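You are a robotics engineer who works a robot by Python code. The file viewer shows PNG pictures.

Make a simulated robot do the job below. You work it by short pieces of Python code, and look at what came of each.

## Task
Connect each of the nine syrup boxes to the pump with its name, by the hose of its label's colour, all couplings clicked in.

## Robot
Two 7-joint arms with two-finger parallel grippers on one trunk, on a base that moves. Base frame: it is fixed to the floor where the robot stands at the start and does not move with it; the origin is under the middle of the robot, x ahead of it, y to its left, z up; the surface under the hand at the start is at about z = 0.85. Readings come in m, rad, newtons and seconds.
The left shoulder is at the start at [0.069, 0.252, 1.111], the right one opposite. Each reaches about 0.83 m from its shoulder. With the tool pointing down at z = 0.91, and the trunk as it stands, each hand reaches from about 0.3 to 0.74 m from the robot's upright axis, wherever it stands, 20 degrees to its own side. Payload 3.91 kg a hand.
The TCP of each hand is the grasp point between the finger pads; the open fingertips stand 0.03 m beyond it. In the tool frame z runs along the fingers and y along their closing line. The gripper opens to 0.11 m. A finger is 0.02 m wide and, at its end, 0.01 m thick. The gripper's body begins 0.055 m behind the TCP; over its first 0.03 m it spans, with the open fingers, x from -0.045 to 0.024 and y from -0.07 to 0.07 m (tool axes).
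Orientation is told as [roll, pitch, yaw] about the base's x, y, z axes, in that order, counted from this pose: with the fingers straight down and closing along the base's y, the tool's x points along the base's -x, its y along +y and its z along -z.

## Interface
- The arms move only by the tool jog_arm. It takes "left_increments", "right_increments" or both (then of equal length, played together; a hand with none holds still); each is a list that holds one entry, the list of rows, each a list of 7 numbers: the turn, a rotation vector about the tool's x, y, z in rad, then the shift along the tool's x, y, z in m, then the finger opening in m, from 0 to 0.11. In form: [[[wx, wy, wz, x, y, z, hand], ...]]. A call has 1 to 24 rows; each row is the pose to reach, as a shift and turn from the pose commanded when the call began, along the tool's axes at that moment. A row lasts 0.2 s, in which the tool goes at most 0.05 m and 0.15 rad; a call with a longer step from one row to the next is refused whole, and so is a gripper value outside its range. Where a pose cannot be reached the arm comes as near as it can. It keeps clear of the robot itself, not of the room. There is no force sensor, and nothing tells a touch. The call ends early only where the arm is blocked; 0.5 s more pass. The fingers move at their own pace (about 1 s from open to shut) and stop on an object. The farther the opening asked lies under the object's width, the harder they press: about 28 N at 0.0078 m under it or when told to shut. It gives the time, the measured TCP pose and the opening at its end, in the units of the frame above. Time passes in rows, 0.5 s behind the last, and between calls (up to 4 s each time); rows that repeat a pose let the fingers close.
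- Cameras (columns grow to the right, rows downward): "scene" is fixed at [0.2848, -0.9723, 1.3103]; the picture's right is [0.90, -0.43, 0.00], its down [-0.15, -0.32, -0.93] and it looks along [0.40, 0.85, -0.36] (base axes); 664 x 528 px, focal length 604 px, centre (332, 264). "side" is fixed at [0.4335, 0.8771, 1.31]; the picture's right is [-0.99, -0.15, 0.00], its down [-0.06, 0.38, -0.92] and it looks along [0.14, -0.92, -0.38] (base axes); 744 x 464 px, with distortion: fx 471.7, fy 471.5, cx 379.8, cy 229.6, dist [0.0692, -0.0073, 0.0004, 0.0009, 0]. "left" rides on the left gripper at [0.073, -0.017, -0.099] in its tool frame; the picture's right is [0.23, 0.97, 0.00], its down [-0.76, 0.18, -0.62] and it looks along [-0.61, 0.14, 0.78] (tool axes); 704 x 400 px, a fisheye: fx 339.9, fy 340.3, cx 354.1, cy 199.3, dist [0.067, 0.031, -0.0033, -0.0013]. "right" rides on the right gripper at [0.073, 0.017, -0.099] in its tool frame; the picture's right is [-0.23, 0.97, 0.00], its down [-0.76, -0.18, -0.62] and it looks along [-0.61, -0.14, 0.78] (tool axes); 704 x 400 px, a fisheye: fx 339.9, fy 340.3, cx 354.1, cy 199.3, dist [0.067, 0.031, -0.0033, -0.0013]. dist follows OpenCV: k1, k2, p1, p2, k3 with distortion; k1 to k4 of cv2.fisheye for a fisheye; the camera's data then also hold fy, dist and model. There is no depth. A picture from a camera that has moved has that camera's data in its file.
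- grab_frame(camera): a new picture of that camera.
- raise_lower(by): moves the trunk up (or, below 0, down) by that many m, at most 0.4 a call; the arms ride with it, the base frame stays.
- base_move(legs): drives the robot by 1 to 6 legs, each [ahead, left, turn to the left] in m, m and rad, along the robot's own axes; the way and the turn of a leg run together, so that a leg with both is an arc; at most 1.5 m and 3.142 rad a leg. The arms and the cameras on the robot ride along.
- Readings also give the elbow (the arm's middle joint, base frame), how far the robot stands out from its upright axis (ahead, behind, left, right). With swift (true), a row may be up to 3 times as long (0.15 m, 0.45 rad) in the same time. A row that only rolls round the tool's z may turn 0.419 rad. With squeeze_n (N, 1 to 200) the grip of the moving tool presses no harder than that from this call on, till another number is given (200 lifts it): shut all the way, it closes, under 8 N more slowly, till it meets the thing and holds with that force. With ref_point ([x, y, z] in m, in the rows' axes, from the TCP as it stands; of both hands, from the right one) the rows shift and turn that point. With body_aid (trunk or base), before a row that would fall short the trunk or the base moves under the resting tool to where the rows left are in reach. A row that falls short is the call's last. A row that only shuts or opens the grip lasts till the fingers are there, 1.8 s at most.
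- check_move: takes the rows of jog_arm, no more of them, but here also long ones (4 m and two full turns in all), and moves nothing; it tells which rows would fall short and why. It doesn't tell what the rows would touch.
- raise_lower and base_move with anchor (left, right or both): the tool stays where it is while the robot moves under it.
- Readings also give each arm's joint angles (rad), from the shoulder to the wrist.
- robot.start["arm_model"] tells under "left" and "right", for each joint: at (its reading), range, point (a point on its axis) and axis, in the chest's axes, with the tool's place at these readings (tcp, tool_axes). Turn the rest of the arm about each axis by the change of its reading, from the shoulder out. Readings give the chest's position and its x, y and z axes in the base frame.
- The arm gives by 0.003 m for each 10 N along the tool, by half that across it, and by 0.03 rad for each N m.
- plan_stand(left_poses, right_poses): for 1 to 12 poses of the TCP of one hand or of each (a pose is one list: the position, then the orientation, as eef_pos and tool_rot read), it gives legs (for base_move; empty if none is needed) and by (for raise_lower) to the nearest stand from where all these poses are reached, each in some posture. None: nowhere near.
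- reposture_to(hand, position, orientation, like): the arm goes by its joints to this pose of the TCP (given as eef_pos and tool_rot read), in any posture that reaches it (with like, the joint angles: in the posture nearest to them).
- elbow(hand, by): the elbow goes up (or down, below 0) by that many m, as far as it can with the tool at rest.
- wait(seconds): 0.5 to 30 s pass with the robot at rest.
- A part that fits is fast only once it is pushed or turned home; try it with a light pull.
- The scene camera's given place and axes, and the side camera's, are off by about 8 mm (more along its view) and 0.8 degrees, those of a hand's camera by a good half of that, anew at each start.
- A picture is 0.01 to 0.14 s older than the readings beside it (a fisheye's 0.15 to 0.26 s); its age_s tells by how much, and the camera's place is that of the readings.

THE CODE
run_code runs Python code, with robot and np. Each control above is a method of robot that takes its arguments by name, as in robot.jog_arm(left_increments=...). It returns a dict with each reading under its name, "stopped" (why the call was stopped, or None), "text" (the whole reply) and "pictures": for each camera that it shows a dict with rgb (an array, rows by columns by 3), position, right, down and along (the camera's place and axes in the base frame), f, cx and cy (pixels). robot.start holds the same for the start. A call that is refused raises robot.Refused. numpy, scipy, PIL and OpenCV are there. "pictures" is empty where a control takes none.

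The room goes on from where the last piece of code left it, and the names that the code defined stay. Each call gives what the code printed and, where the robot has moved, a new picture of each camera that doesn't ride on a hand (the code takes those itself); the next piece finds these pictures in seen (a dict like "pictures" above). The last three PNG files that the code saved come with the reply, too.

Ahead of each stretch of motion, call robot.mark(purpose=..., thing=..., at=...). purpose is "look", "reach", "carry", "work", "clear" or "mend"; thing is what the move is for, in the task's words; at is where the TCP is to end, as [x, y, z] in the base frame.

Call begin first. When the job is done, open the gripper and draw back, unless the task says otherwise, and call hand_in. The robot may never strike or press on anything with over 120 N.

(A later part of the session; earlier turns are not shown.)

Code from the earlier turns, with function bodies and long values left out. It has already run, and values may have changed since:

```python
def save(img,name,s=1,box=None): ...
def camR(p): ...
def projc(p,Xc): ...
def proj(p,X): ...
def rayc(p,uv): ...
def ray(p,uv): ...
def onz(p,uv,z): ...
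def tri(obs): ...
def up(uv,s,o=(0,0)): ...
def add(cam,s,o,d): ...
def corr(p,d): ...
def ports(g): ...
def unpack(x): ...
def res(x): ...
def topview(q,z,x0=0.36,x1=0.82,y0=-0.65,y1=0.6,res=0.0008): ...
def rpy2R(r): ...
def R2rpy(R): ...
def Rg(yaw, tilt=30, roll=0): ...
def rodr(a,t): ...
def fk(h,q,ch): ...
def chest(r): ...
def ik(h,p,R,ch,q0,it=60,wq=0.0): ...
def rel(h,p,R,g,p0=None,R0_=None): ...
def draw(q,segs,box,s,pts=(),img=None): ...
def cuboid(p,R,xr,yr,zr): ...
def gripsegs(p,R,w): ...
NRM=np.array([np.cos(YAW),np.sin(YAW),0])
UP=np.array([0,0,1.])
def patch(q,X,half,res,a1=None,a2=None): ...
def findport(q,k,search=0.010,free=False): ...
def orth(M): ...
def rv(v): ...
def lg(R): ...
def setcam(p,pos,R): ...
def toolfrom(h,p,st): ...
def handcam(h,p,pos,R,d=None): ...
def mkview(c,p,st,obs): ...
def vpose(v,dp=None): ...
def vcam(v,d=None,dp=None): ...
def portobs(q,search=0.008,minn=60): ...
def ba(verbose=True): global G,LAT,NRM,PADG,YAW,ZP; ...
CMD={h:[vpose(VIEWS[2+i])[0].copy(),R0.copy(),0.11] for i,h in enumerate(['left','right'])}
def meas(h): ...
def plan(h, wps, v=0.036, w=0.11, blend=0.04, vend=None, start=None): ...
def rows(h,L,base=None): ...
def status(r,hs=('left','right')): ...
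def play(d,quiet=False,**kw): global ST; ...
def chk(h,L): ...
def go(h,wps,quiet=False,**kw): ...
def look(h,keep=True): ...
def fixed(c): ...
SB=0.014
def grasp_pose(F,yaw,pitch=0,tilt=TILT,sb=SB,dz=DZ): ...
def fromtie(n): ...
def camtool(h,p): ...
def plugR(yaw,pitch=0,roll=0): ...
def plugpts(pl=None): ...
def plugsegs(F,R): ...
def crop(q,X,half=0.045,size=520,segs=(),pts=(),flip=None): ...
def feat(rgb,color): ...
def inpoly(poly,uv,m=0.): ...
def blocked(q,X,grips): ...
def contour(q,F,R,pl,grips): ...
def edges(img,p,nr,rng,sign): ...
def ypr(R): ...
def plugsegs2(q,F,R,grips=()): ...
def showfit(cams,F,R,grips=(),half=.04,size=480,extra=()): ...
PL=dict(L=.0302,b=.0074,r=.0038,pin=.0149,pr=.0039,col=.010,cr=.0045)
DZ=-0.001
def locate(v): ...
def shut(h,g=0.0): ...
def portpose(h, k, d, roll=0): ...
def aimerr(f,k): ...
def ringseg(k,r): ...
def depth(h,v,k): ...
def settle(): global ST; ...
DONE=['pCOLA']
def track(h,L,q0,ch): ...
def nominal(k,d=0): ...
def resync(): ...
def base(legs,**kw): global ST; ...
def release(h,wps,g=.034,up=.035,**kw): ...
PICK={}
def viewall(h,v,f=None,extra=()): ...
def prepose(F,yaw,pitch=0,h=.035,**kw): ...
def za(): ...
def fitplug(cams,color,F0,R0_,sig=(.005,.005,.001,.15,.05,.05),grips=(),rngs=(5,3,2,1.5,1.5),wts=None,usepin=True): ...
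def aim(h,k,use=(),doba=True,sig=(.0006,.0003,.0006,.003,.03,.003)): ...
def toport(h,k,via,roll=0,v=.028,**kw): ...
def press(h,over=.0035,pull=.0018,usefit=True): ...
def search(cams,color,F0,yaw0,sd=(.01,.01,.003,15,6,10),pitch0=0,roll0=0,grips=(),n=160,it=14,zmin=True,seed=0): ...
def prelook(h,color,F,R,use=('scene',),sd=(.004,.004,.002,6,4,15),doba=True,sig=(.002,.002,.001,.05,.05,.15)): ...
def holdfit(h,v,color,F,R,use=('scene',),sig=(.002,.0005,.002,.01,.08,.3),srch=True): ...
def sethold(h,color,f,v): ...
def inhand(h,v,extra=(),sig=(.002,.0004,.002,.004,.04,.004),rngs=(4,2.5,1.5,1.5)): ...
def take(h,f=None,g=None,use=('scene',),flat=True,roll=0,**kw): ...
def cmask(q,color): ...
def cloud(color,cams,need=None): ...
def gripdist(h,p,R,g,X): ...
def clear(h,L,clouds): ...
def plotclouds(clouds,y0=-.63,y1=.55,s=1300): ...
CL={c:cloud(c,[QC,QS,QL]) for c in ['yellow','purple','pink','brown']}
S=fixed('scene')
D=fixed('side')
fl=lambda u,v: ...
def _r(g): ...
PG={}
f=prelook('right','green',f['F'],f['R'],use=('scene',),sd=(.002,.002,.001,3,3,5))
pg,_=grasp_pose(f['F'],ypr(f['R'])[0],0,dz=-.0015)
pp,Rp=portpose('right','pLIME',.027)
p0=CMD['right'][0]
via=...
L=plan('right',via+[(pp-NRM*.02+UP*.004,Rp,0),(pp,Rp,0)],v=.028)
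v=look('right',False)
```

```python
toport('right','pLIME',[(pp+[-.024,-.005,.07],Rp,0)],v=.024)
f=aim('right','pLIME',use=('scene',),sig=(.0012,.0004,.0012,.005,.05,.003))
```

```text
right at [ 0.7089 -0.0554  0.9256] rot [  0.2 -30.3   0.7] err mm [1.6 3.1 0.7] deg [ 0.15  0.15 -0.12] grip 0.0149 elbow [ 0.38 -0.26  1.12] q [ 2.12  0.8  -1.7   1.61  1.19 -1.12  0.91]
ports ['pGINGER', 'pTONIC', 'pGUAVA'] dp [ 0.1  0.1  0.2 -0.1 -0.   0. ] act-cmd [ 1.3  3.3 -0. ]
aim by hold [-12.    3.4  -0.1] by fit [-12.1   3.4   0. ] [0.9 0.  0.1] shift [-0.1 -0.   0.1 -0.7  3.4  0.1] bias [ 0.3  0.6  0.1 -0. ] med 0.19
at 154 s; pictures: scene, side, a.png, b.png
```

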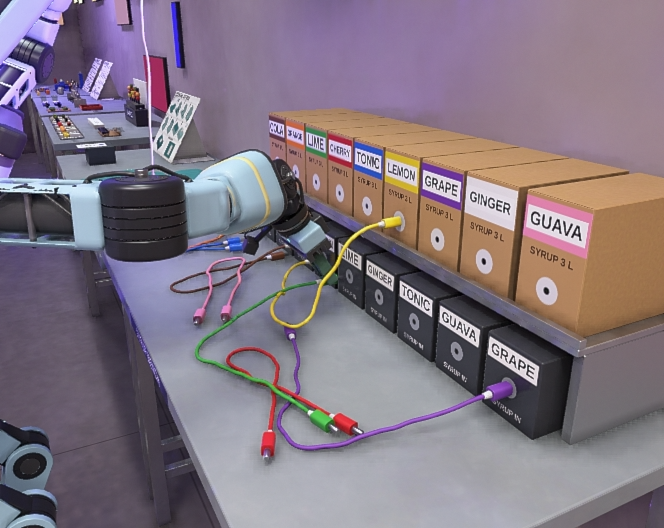

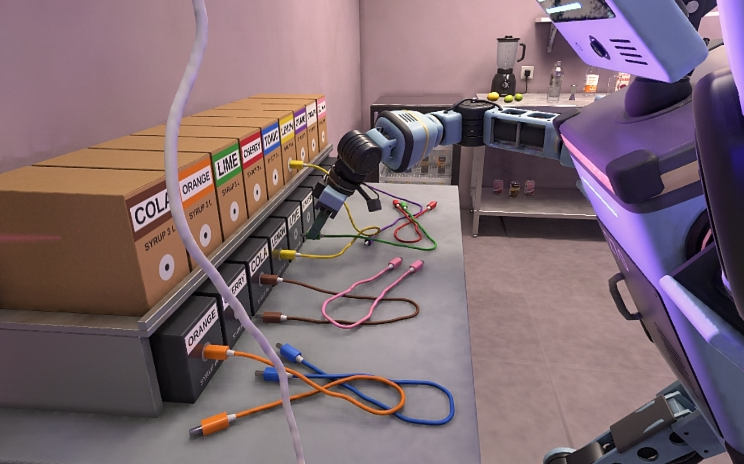

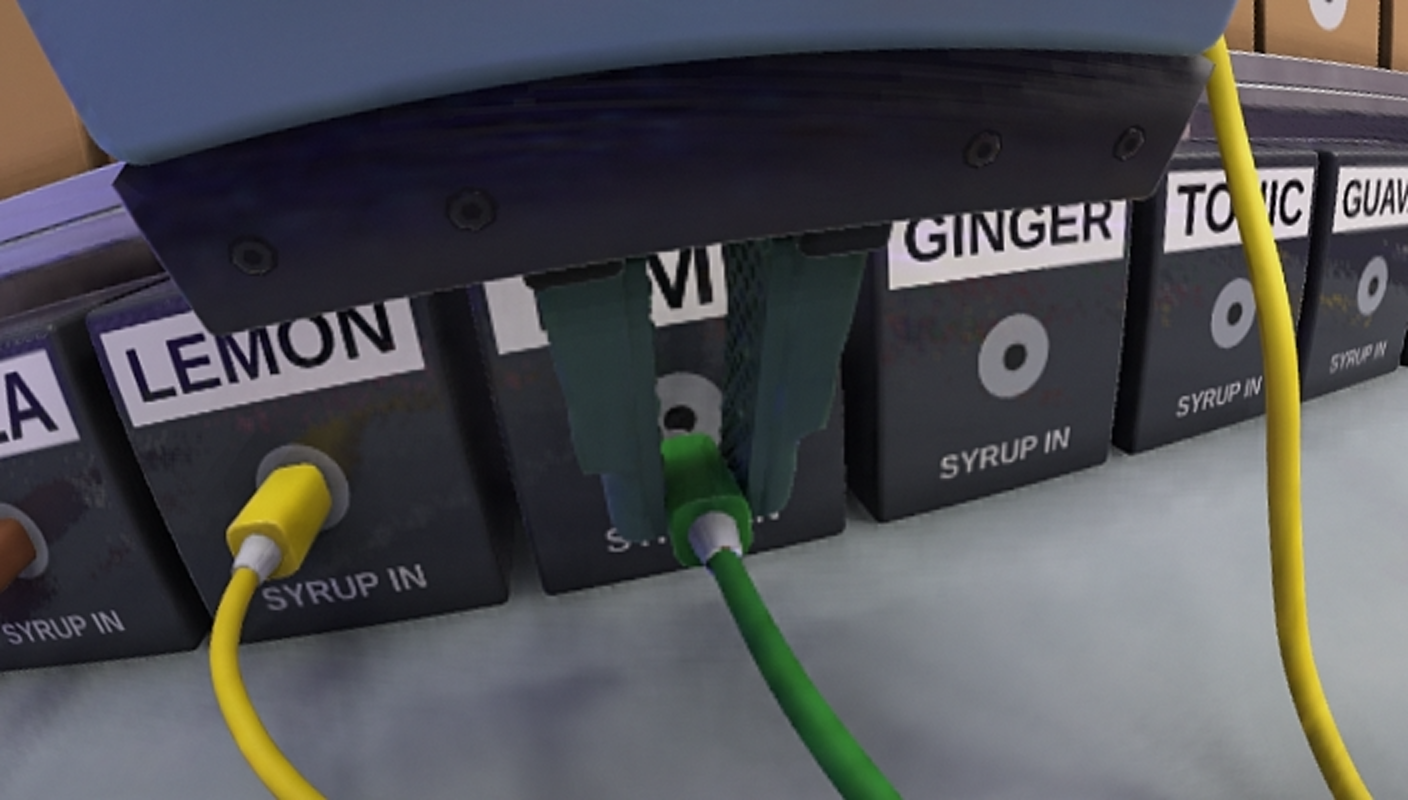

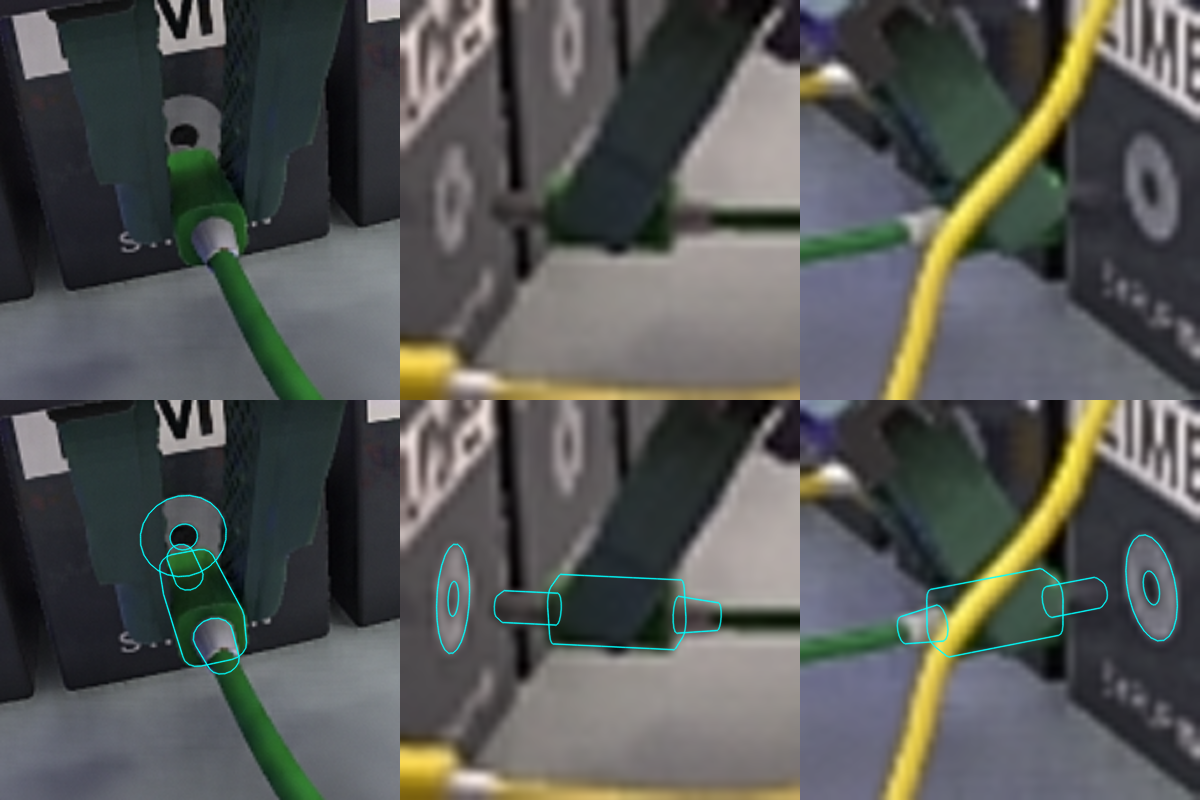

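```python
ok=press('right'); save(fixed('scene')['rgb'],'a.png',3,box=(150,250,450,500))
```

```text
hold [-10.6  -0.   34.5] tilt 30.2 roll 0
pressed: reading from seat [ 0.6 -0.   1.7]
pulled: reading [ 0.2 -0.   1.2] face by ports [-0.4  0.   0.2] ['pGINGER', 'pTONIC'] slip [-0.  -0.   0.1 -0.2  1.3  0. ] grip 0.0149
at 157 s; pictures: scene, side, b.png, a.png
```

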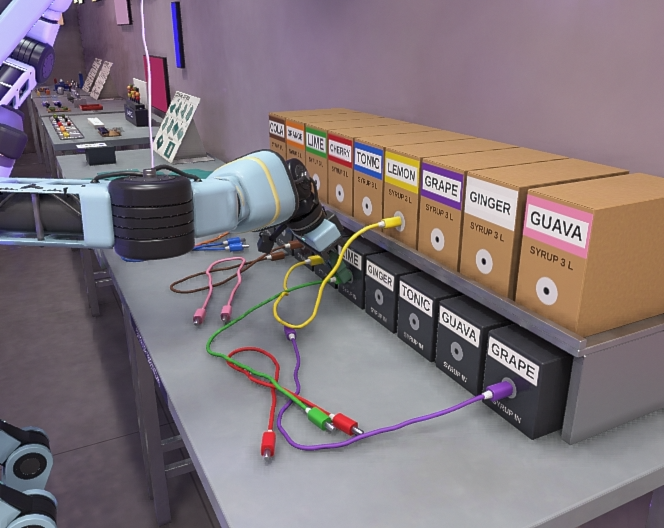

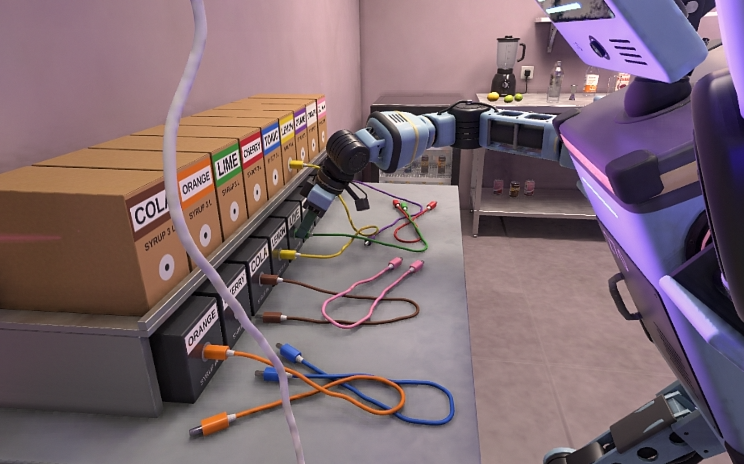

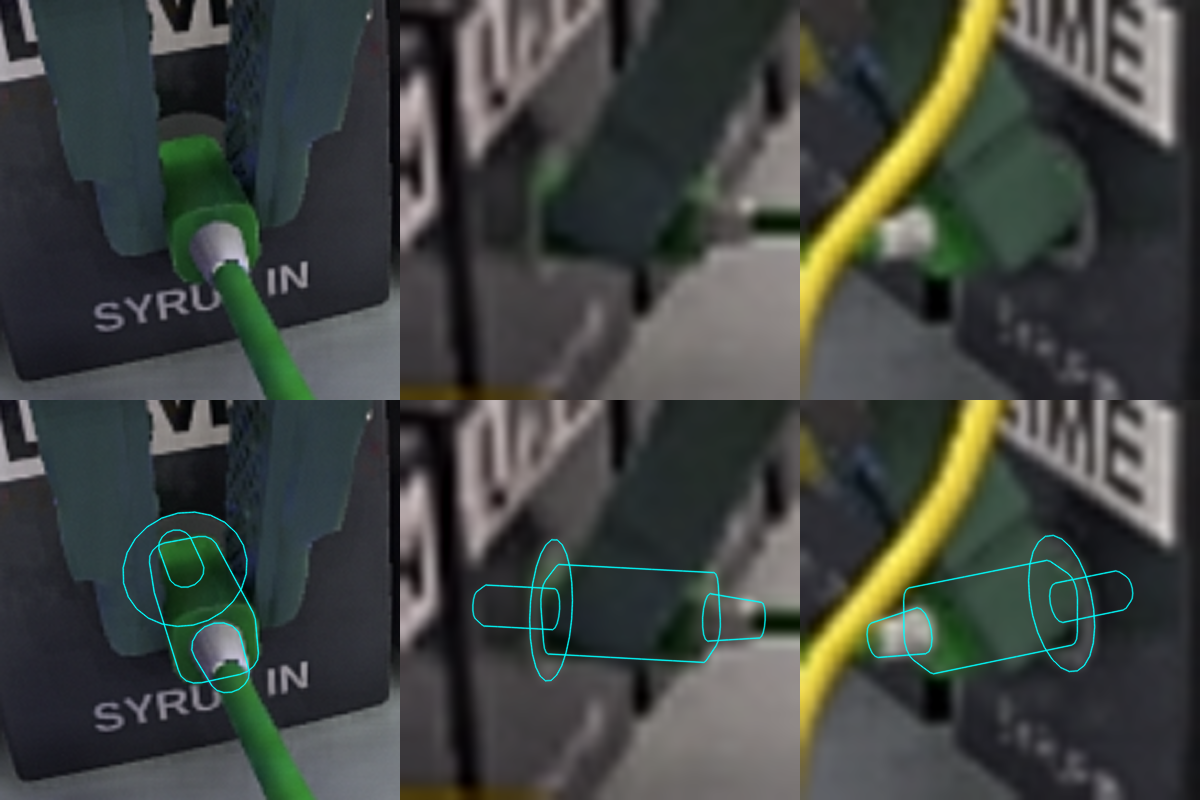

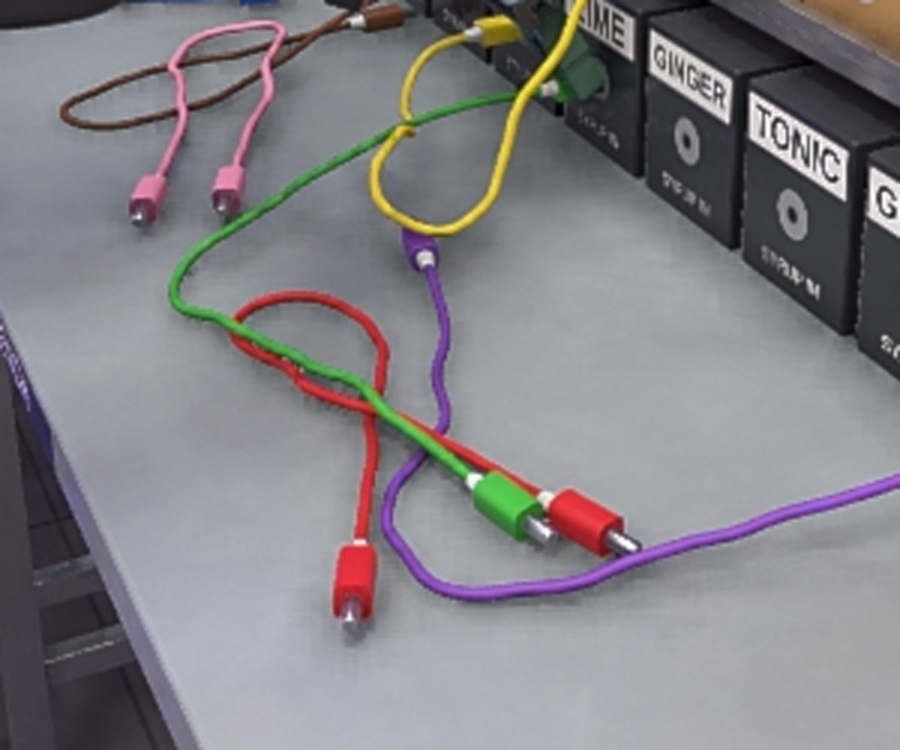

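```python
DONE.append('pLIME')
S=fixed('scene'); D=fixed('side')
c0=onz(S,np.array([150+508/3,250+505/3]),za()+.002); print(c0)
c0=np.ravel(c0)
f0=search([S],'green',[c0[0]+.004,c0[1]-.014,za()+.0005],-75,sd=(.003,.003,.0007,6,2,5),n=100,it=10)
fG=fitplug([S],'green',f0['F'],f0['R'],sig=(.002,.002,.0005,.05,.02,.15),rngs=(3,2,1.5,1.5)); print(f0['F'],ypr(f0['R']),fG['F'],ypr(fG['R']))
save(showfit([S,D],fG['F'],fG['R'],size=450,half=.05),'a.png')
save(topview(S,.856,x0=.42,x1=.68,y0=-.5,y1=-.05,res=.0005),'b.png')
```

```text
[[ 0.5496 -0.3844  0.86  ]]
[ 0.5526 -0.3969  0.859 ] [-79.3   1.3   1.5] [ 0.5532 -0.3969  0.859 ] [-78.8   1.6   5.2]
at 157 s; pictures: a.png, b.png
```

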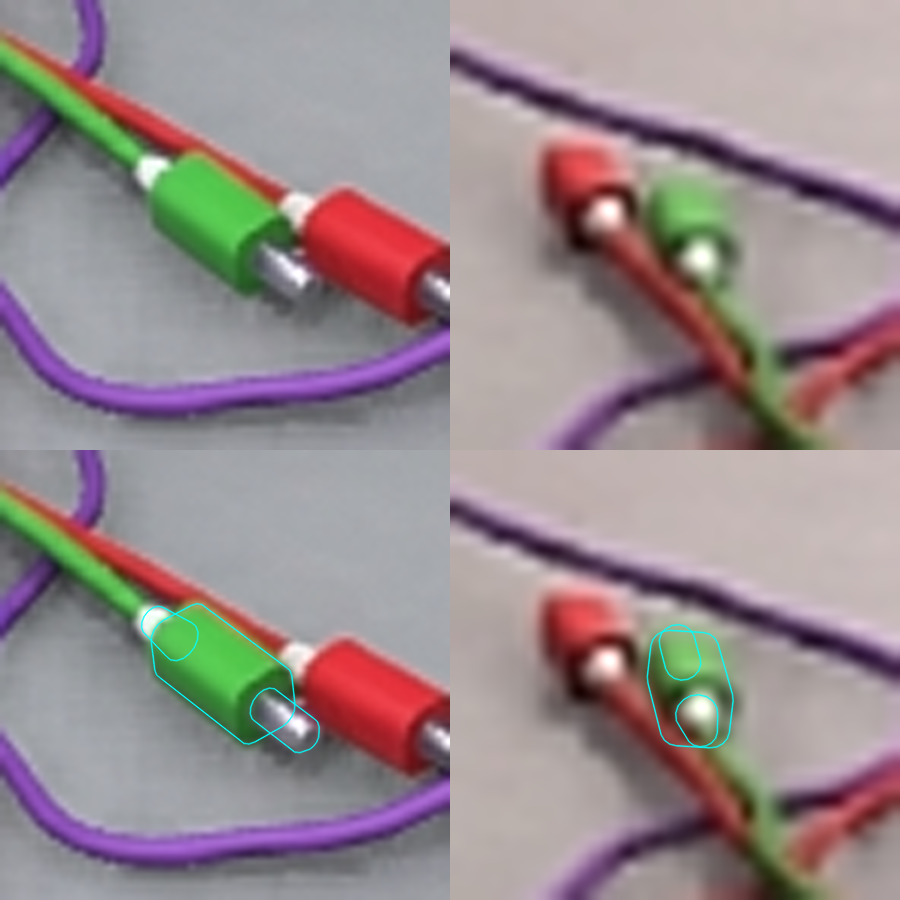

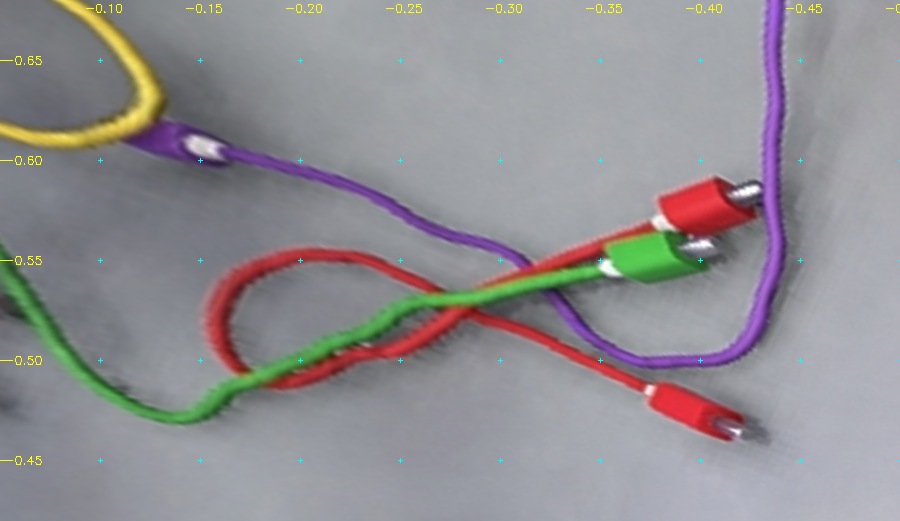

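```python
off=np.array([.0013,.0033,.0003])   # steady offset between my bookkeeping and the measured pose
CMD['right'][0]=CMD['right'][0]+off
pp,Rp=prepose(fG['F'],-79,0,dz=-.001)
robot.mark(purpose='reach',thing='other green hose coupling',at=pp.tolist())
L=release('right',[(np.array([.67,-.058,1.04]),Rg(0),.024),(np.array([.61,-.16,1.10]),Rg(-30),.021),(pp+[0,.03,.08],Rp,.021),(pp,Rp,.021)],g=.026,v=.036)
CL['yellow']=cloud('yellow',[S,D]); clear('right',L,{'yellow':CL['yellow']})
play({'right':L})
f=prelook('right','green',fG['F'],fG['R'],use=('scene',),sd=(.002,.002,.001,3,3,5))
v=PICK['right']['v']; S=fixed('scene')
r0=search([vcam(v),S],'red',[.579,-.418,za()],-73,sd=(.003,.003,.001,4,2,5),n=100,it=10); print('red',r0['F'],ypr(r0['R']), ((r0['F']-r0['R'][:,0]*.03-f['F'])@f['R']*1e3).round(1),((r0['F']-r0['R'][:,0]*.045-f['F'])@f['R']*1e3).round(1))
```

```text
yellow {'finger': (26, 0), 'body': (4, 0), 'wrist': (29, 0), 'cam': (38, 0)} of 21
right at [ 0.5461 -0.3583  0.9196] rot [  0.1 -30.4 -78.9] err mm [0.3 0.3 0.6] deg [-0.34 -0.17  0.16] grip 0.0207 elbow [ 0.24 -0.36  1.12] q [ 2.18  1.33 -1.8   1.74  1.06 -1.57  1.81]
ports [] dp [0. 0. 0. 0. 0. 0.] act-cmd [ 0.2 -1.2 -0.7]
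search [ 0.5523 -0.3977  0.8591] [-77.7   0.1   3.2] 0.31
plug [ 0.552  -0.3952  0.8592] [-77.3  -0.3   4.7] sd [ 0.4  0.2  0.3  7.  11.9 44.4] med 0.27 za 0.8580
red [ 0.579  -0.4212  0.8585] [-70.3  -0.6  -2.6] [ 1.5 16.9 -1.8] [-13.4  15.1  -1.5]
at 163 s; pictures: scene, side, a.png, b.png
```

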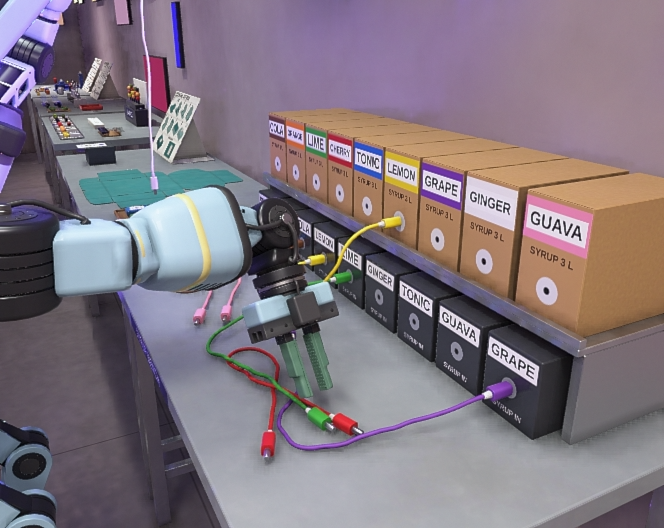

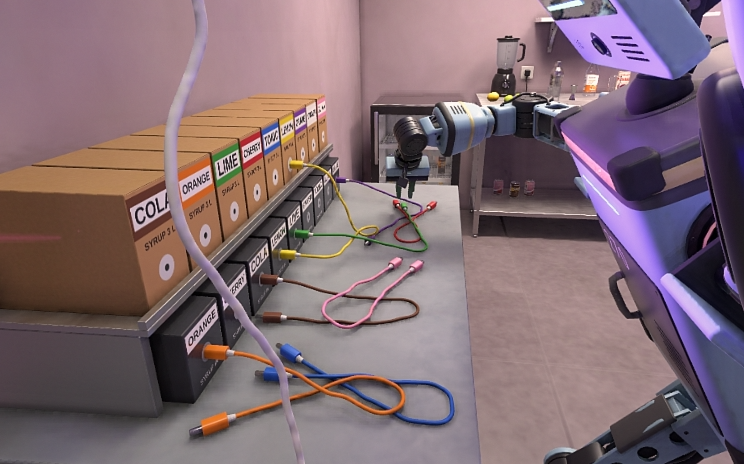

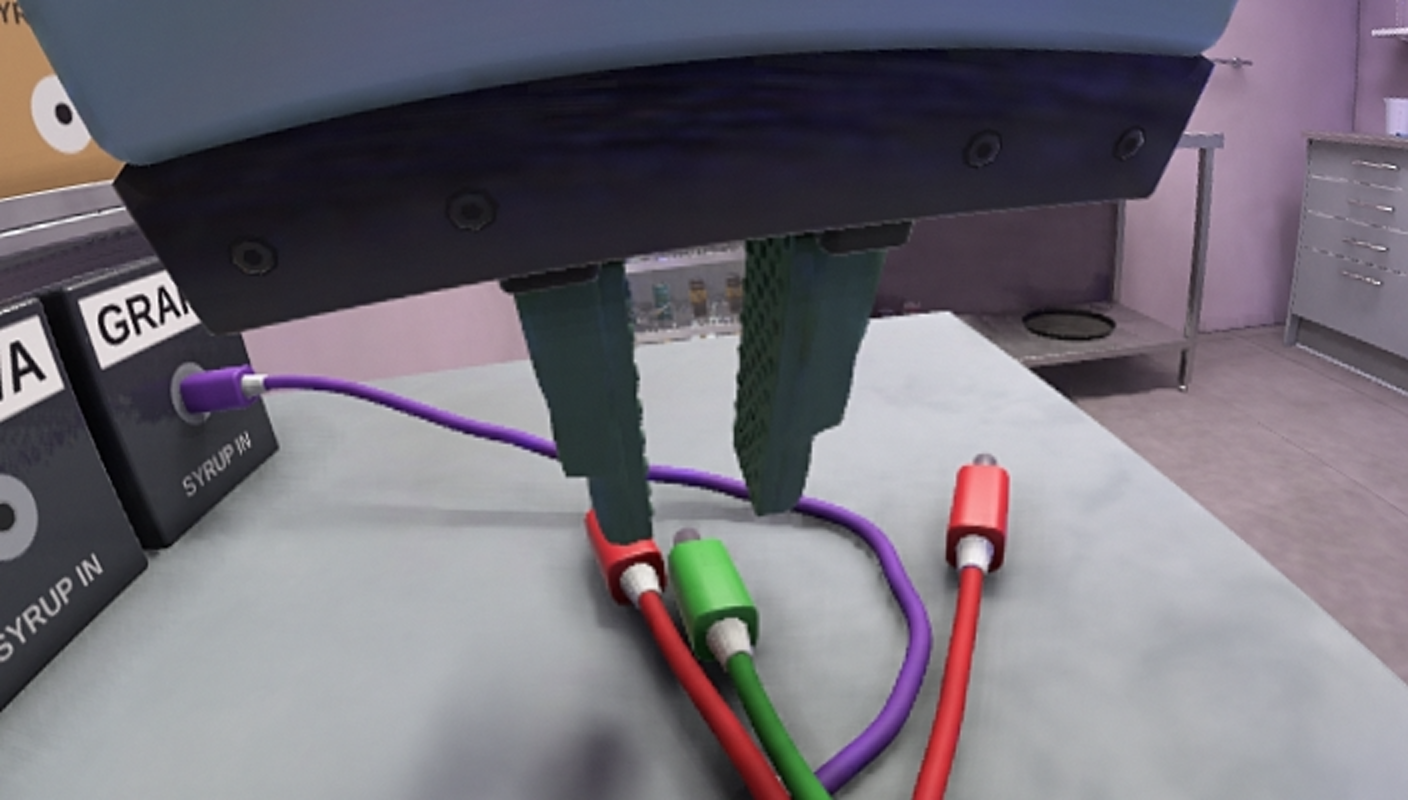

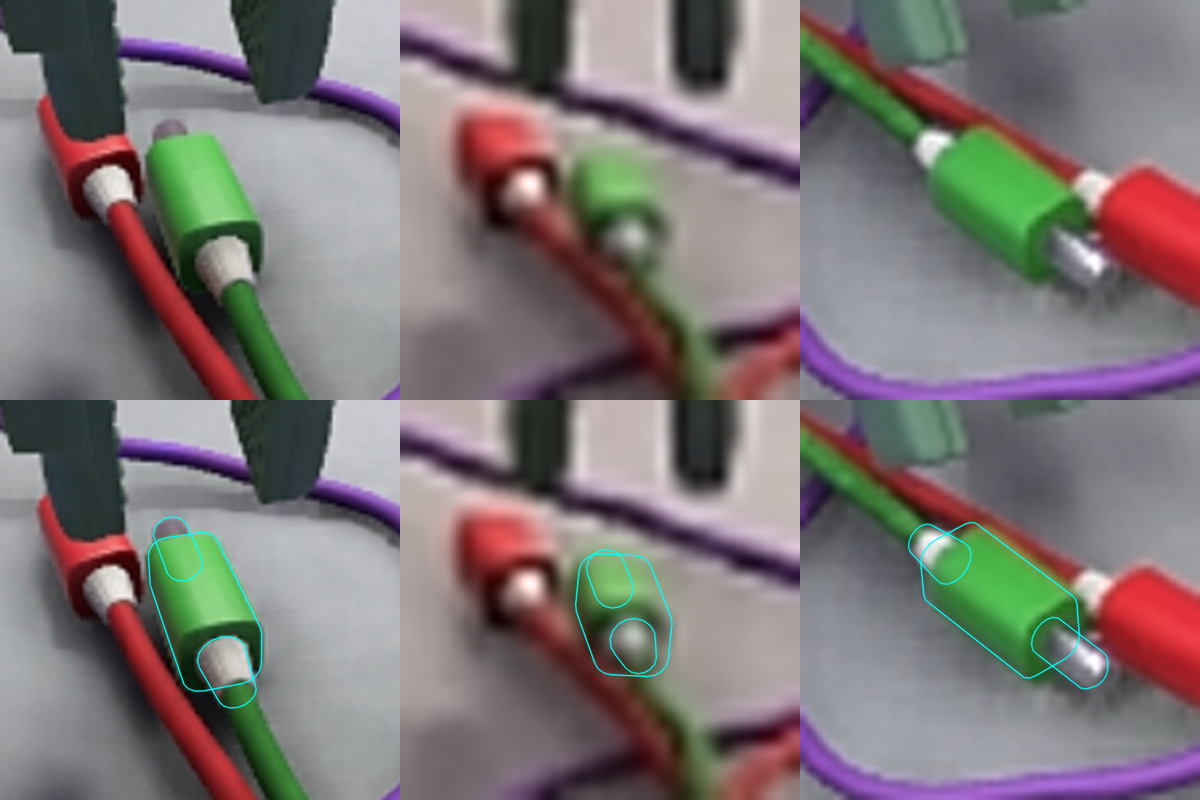

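```python
def taken(h,nudge,lift=.0075,use=('scene',),**kw):
    P_=PICK[h]; f=P_['f']; y,pt,_=ypr(f['R']); pt=pt if abs(pt)>1.5 else 0
    pg,R=grasp_pose(f['F'],y,pt,**kw); lat=plugR(y,0)[:,1]; s=lat*nudge
    robot.mark(purpose='reach',thing='%s hose coupling'%P_['color'],at=(pg+s).tolist())
    o=CMD[h][0]-vpose(P_['v'])[0]; g=CMD[h][2]; a=pg+o+UP*lift
    L=plan(h,[(a+UP*.012,R,g),(a,R,g)],v=.015,blend=.005)
    L+=[(a+s*.5,R,g),(a+s-UP*.001,R,g),(pg+o+s,R,g),(pg+o+s,R,0.)]
    play({h:L})
    v=locate(look(h,False)); print('tcp-aim',((vpose(v)[0]-pg-s)*1e3).round(1),list(v['obs']))
    f2=holdfit(h,v,P_['color'],f['F']+s,f['R'],use,sig=(.003,.0005,.0015,.01,.08))
    print('plug',f2['F'],ypr(f2['R']),'shift',(f2['x']*1e3).round(1),'med %.2f'%f2['med']); sethold(h,P_['color'],f2,v); viewall(h,v,f2); return v
v=taken('right',-.011,dz=-.0015,sb=.0155)
```

```text
right at [ 0.536  -0.3658  0.887 ] rot [  0.1 -30.1 -77.1] err mm [1.6 0.8 2.6] deg [-0.12 -0.08  0.21] grip 0.0147 elbow [ 0.23 -0.36  1.11] q [ 2.12  1.36 -1.81  1.75  1.02 -1.48  1.81]
tcp-aim [1.5 1.4 2.3] []
plug [ 0.5424 -0.3947  0.8583] [-77.5  -0.2   0.4] shift [-2.6 -0.1 -0.9 -6.8  0.9  6.2] med 0.19
hold [-11.1  -0.1  38.4] tilt 30.4 roll 0
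at 165 s; pictures: scene, side, a.png, b.png
```

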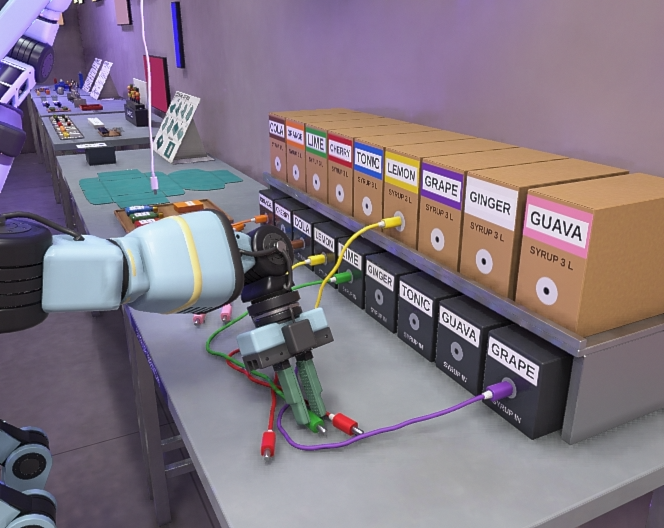

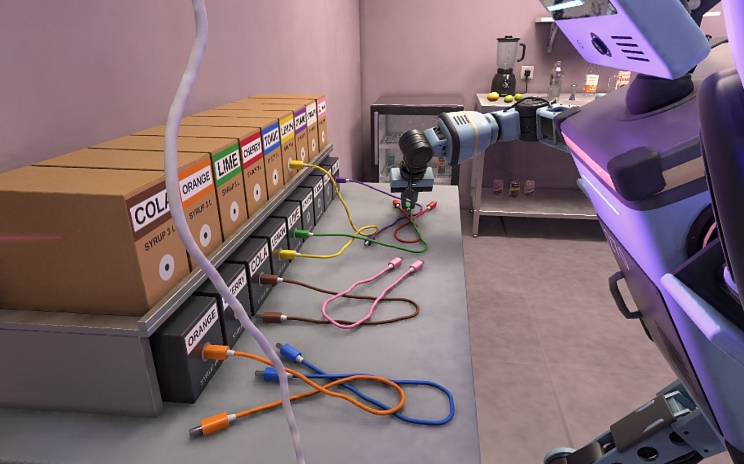

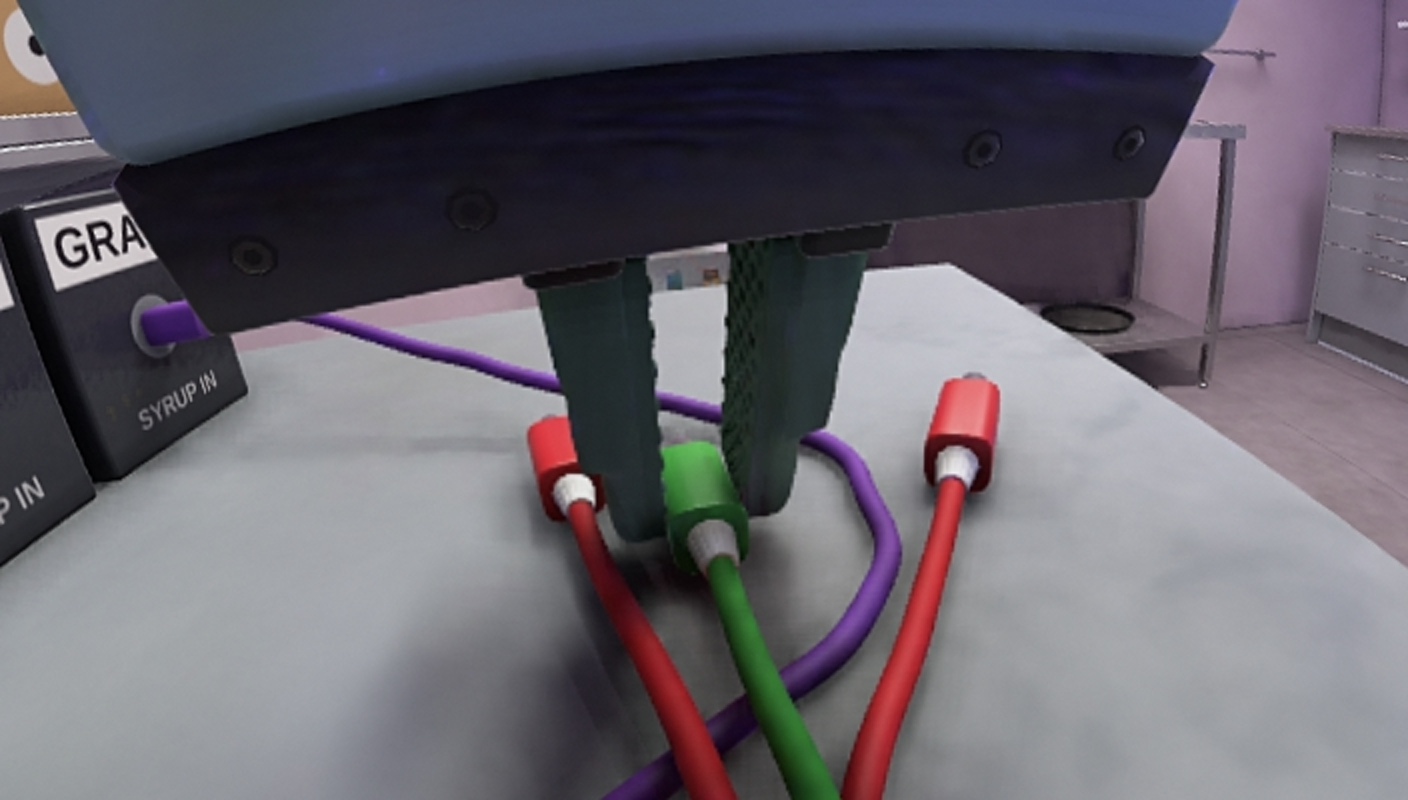

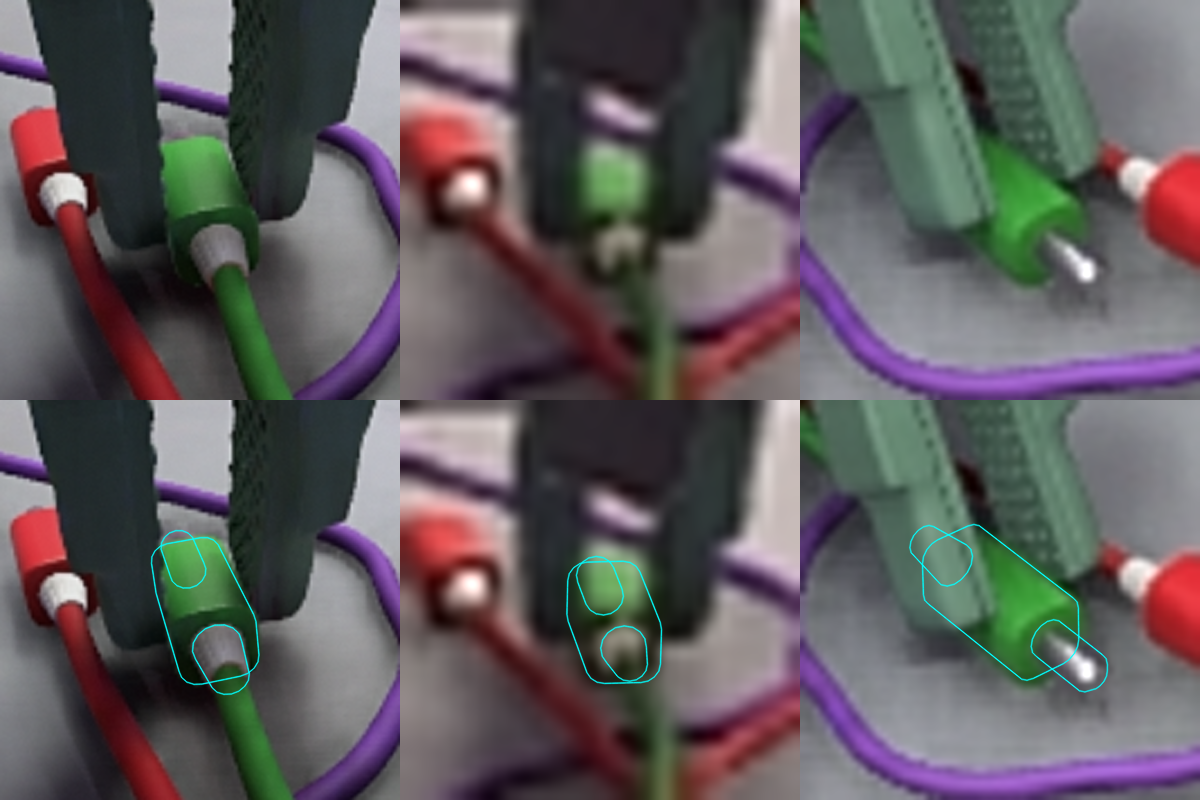

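```python
pp,Rp=portpose('right','bLIME',.027)
robot.mark(purpose='carry',thing='green hose coupling to the LIME box',at=pp.tolist())
p0=CMD['right'][0]
via=[(p0+[0,0,.05],None,0),(np.array([.56,-.29,1.05]),Rg(-60),0),(np.array([.61,-.10,1.14]),Rg(-25),0),(np.array([.665,.10,1.11]),Rg(0),0)]
toport('right','bLIME',via,v=.03)
f=aim('right','bLIME',use=('side',),sig=(.0012,.0004,.0012,.005,.05,.003))
```

```text
right at [0.7353 0.1539 1.0578] rot [ -0.3 -30.3   1.1] err mm [-0.9 -0.7 -0.3] deg [-0.25  0.05  0.04] grip 0.0147 elbow [ 0.45 -0.09  1.18] q [ 2.28  0.23 -1.58  1.22  1.31 -1.39  1.  ]
ports ['bORANGE', 'bCHERRY', 'bTONIC', 'pGINGER'] dp [-0.7 -0.  -0.1  0.4  0.1 -0.3] act-cmd [-1.2 -0.4 -0.7]
aim by hold [-14.8  -0.6  -0.8] by fit [-14.9  -0.6  -0.5] [ 0.6  0.2 -0.3] shift [-0.1  0.1  0.2 -3.5  4.8  0.2] bias [ 0.3  0.6 -0.2  0.1] med 0.19
at 172 s; pictures: scene, side, a.png, b.png
```

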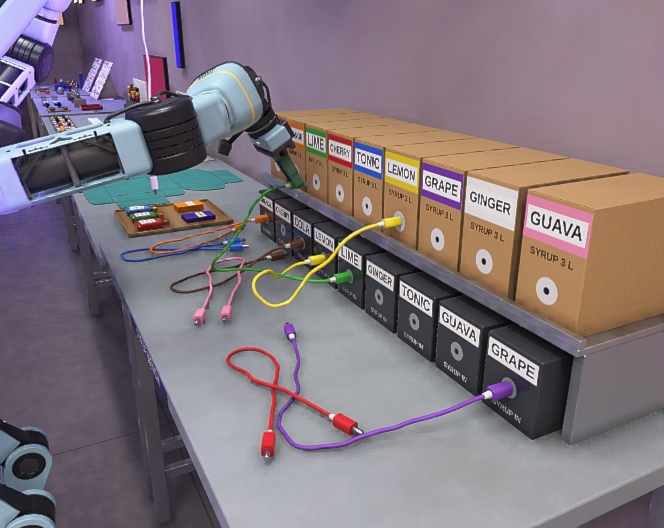

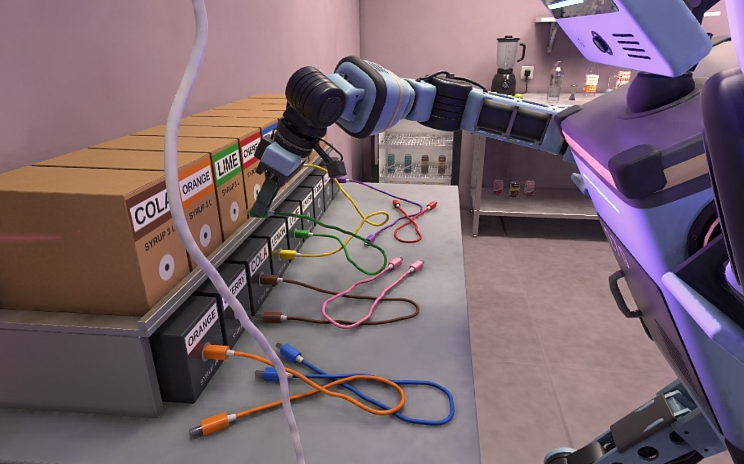

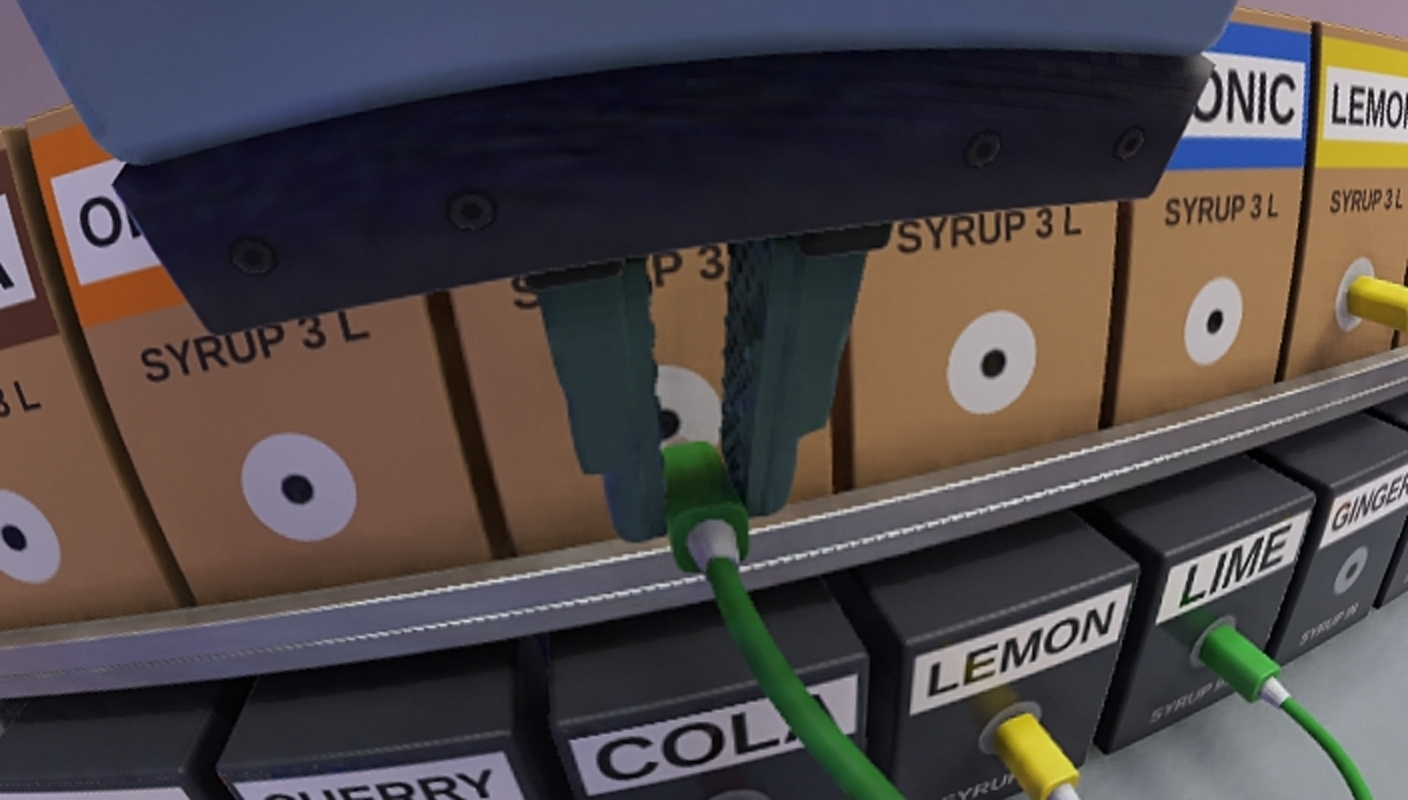

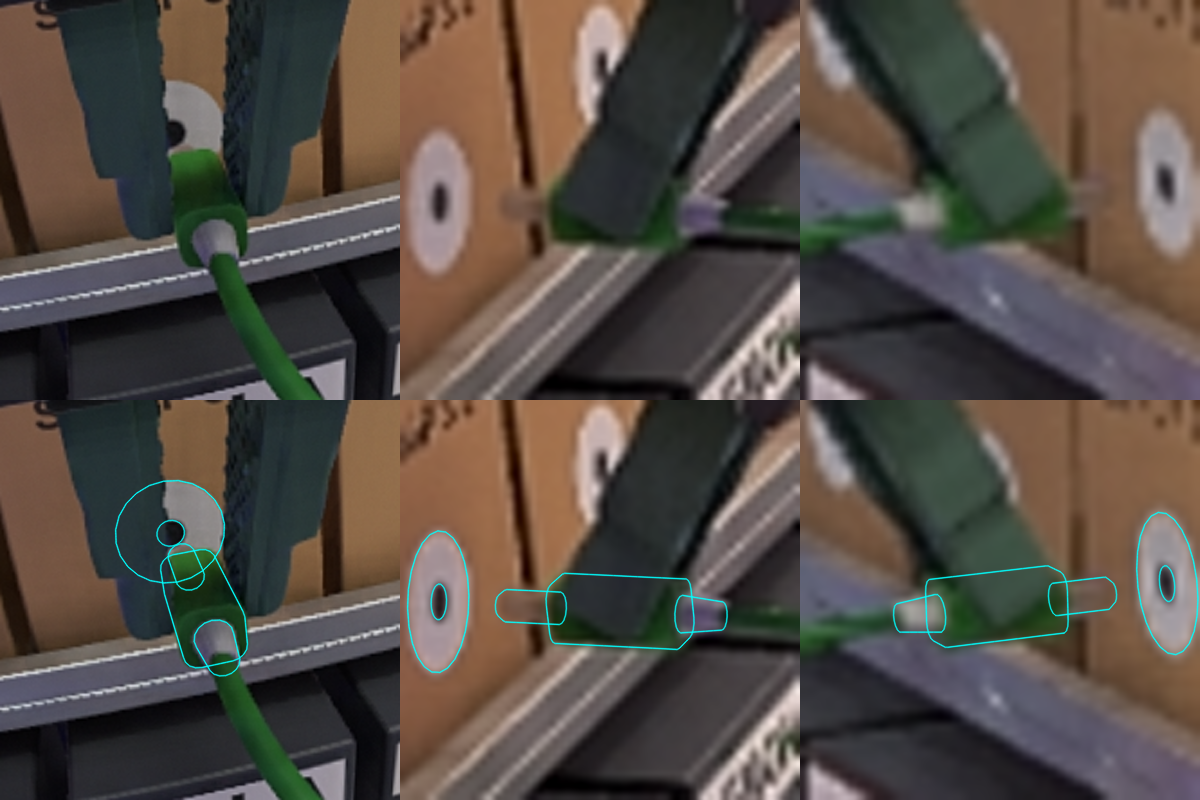

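```python
ok=press('right')
S=fixed('scene'); D=fixed('side')
for nm,c,F0,y0 in [('Rb','red',(0.579,-0.419),-72),('Ra','red',(0.468,-0.418),-113)]:
    f0=search([S],c,[*F0,za()+.001],y0,sd=(.004,.004,.001,6,2,5),n=100,it=10)
    f=fitplug([S],c,f0['F'],f0['R'],sig=(.002,.002,.0005,.05,.03,.15),rngs=(3,2,1.5,1.5))
    PG[nm]=f; print(nm,f0['F'],ypr(f0['R']),'%.2f'%f0['score'],'|',f['F'],ypr(f['R']),f['med'])
save(np.hstack([showfit([S,D],PG[k]['F'],PG[k]['R'],size=350,half=.05) for k in ['Rb','Ra']]),'a.png')
save(S['rgb'],'c.png',3,box=(100,200,500,500))
```

```text
hold [-11.1  -0.   38.2] tilt 30.1 roll 0
pressed: reading from seat [0.2 0.7 0.3]
pulled: reading [-0.1  0.5 -0.2] face by ports [0.3 0.3 0.2] ['bORANGE', 'bCHERRY', 'bTONIC'] slip [-0.1 -0.   0.  -0.3  0.9  0.1] grip 0.0147
Rb [ 0.5788 -0.4211  0.859 ] [-72.5   1.   -0.2] 0.87 | [ 0.579  -0.4217  0.859 ] [-72.3   1.3  -0.1] 0.13493433418276157
Ra [ 0.4668 -0.4158  0.8596] [-114.     2.4   -2.2] 0.55 | [ 0.4665 -0.416   0.8596] [-114.4    3.    -1.1] 0.10629436564351036
at 175 s; pictures: scene, side, b.png, a.png, c.png
```

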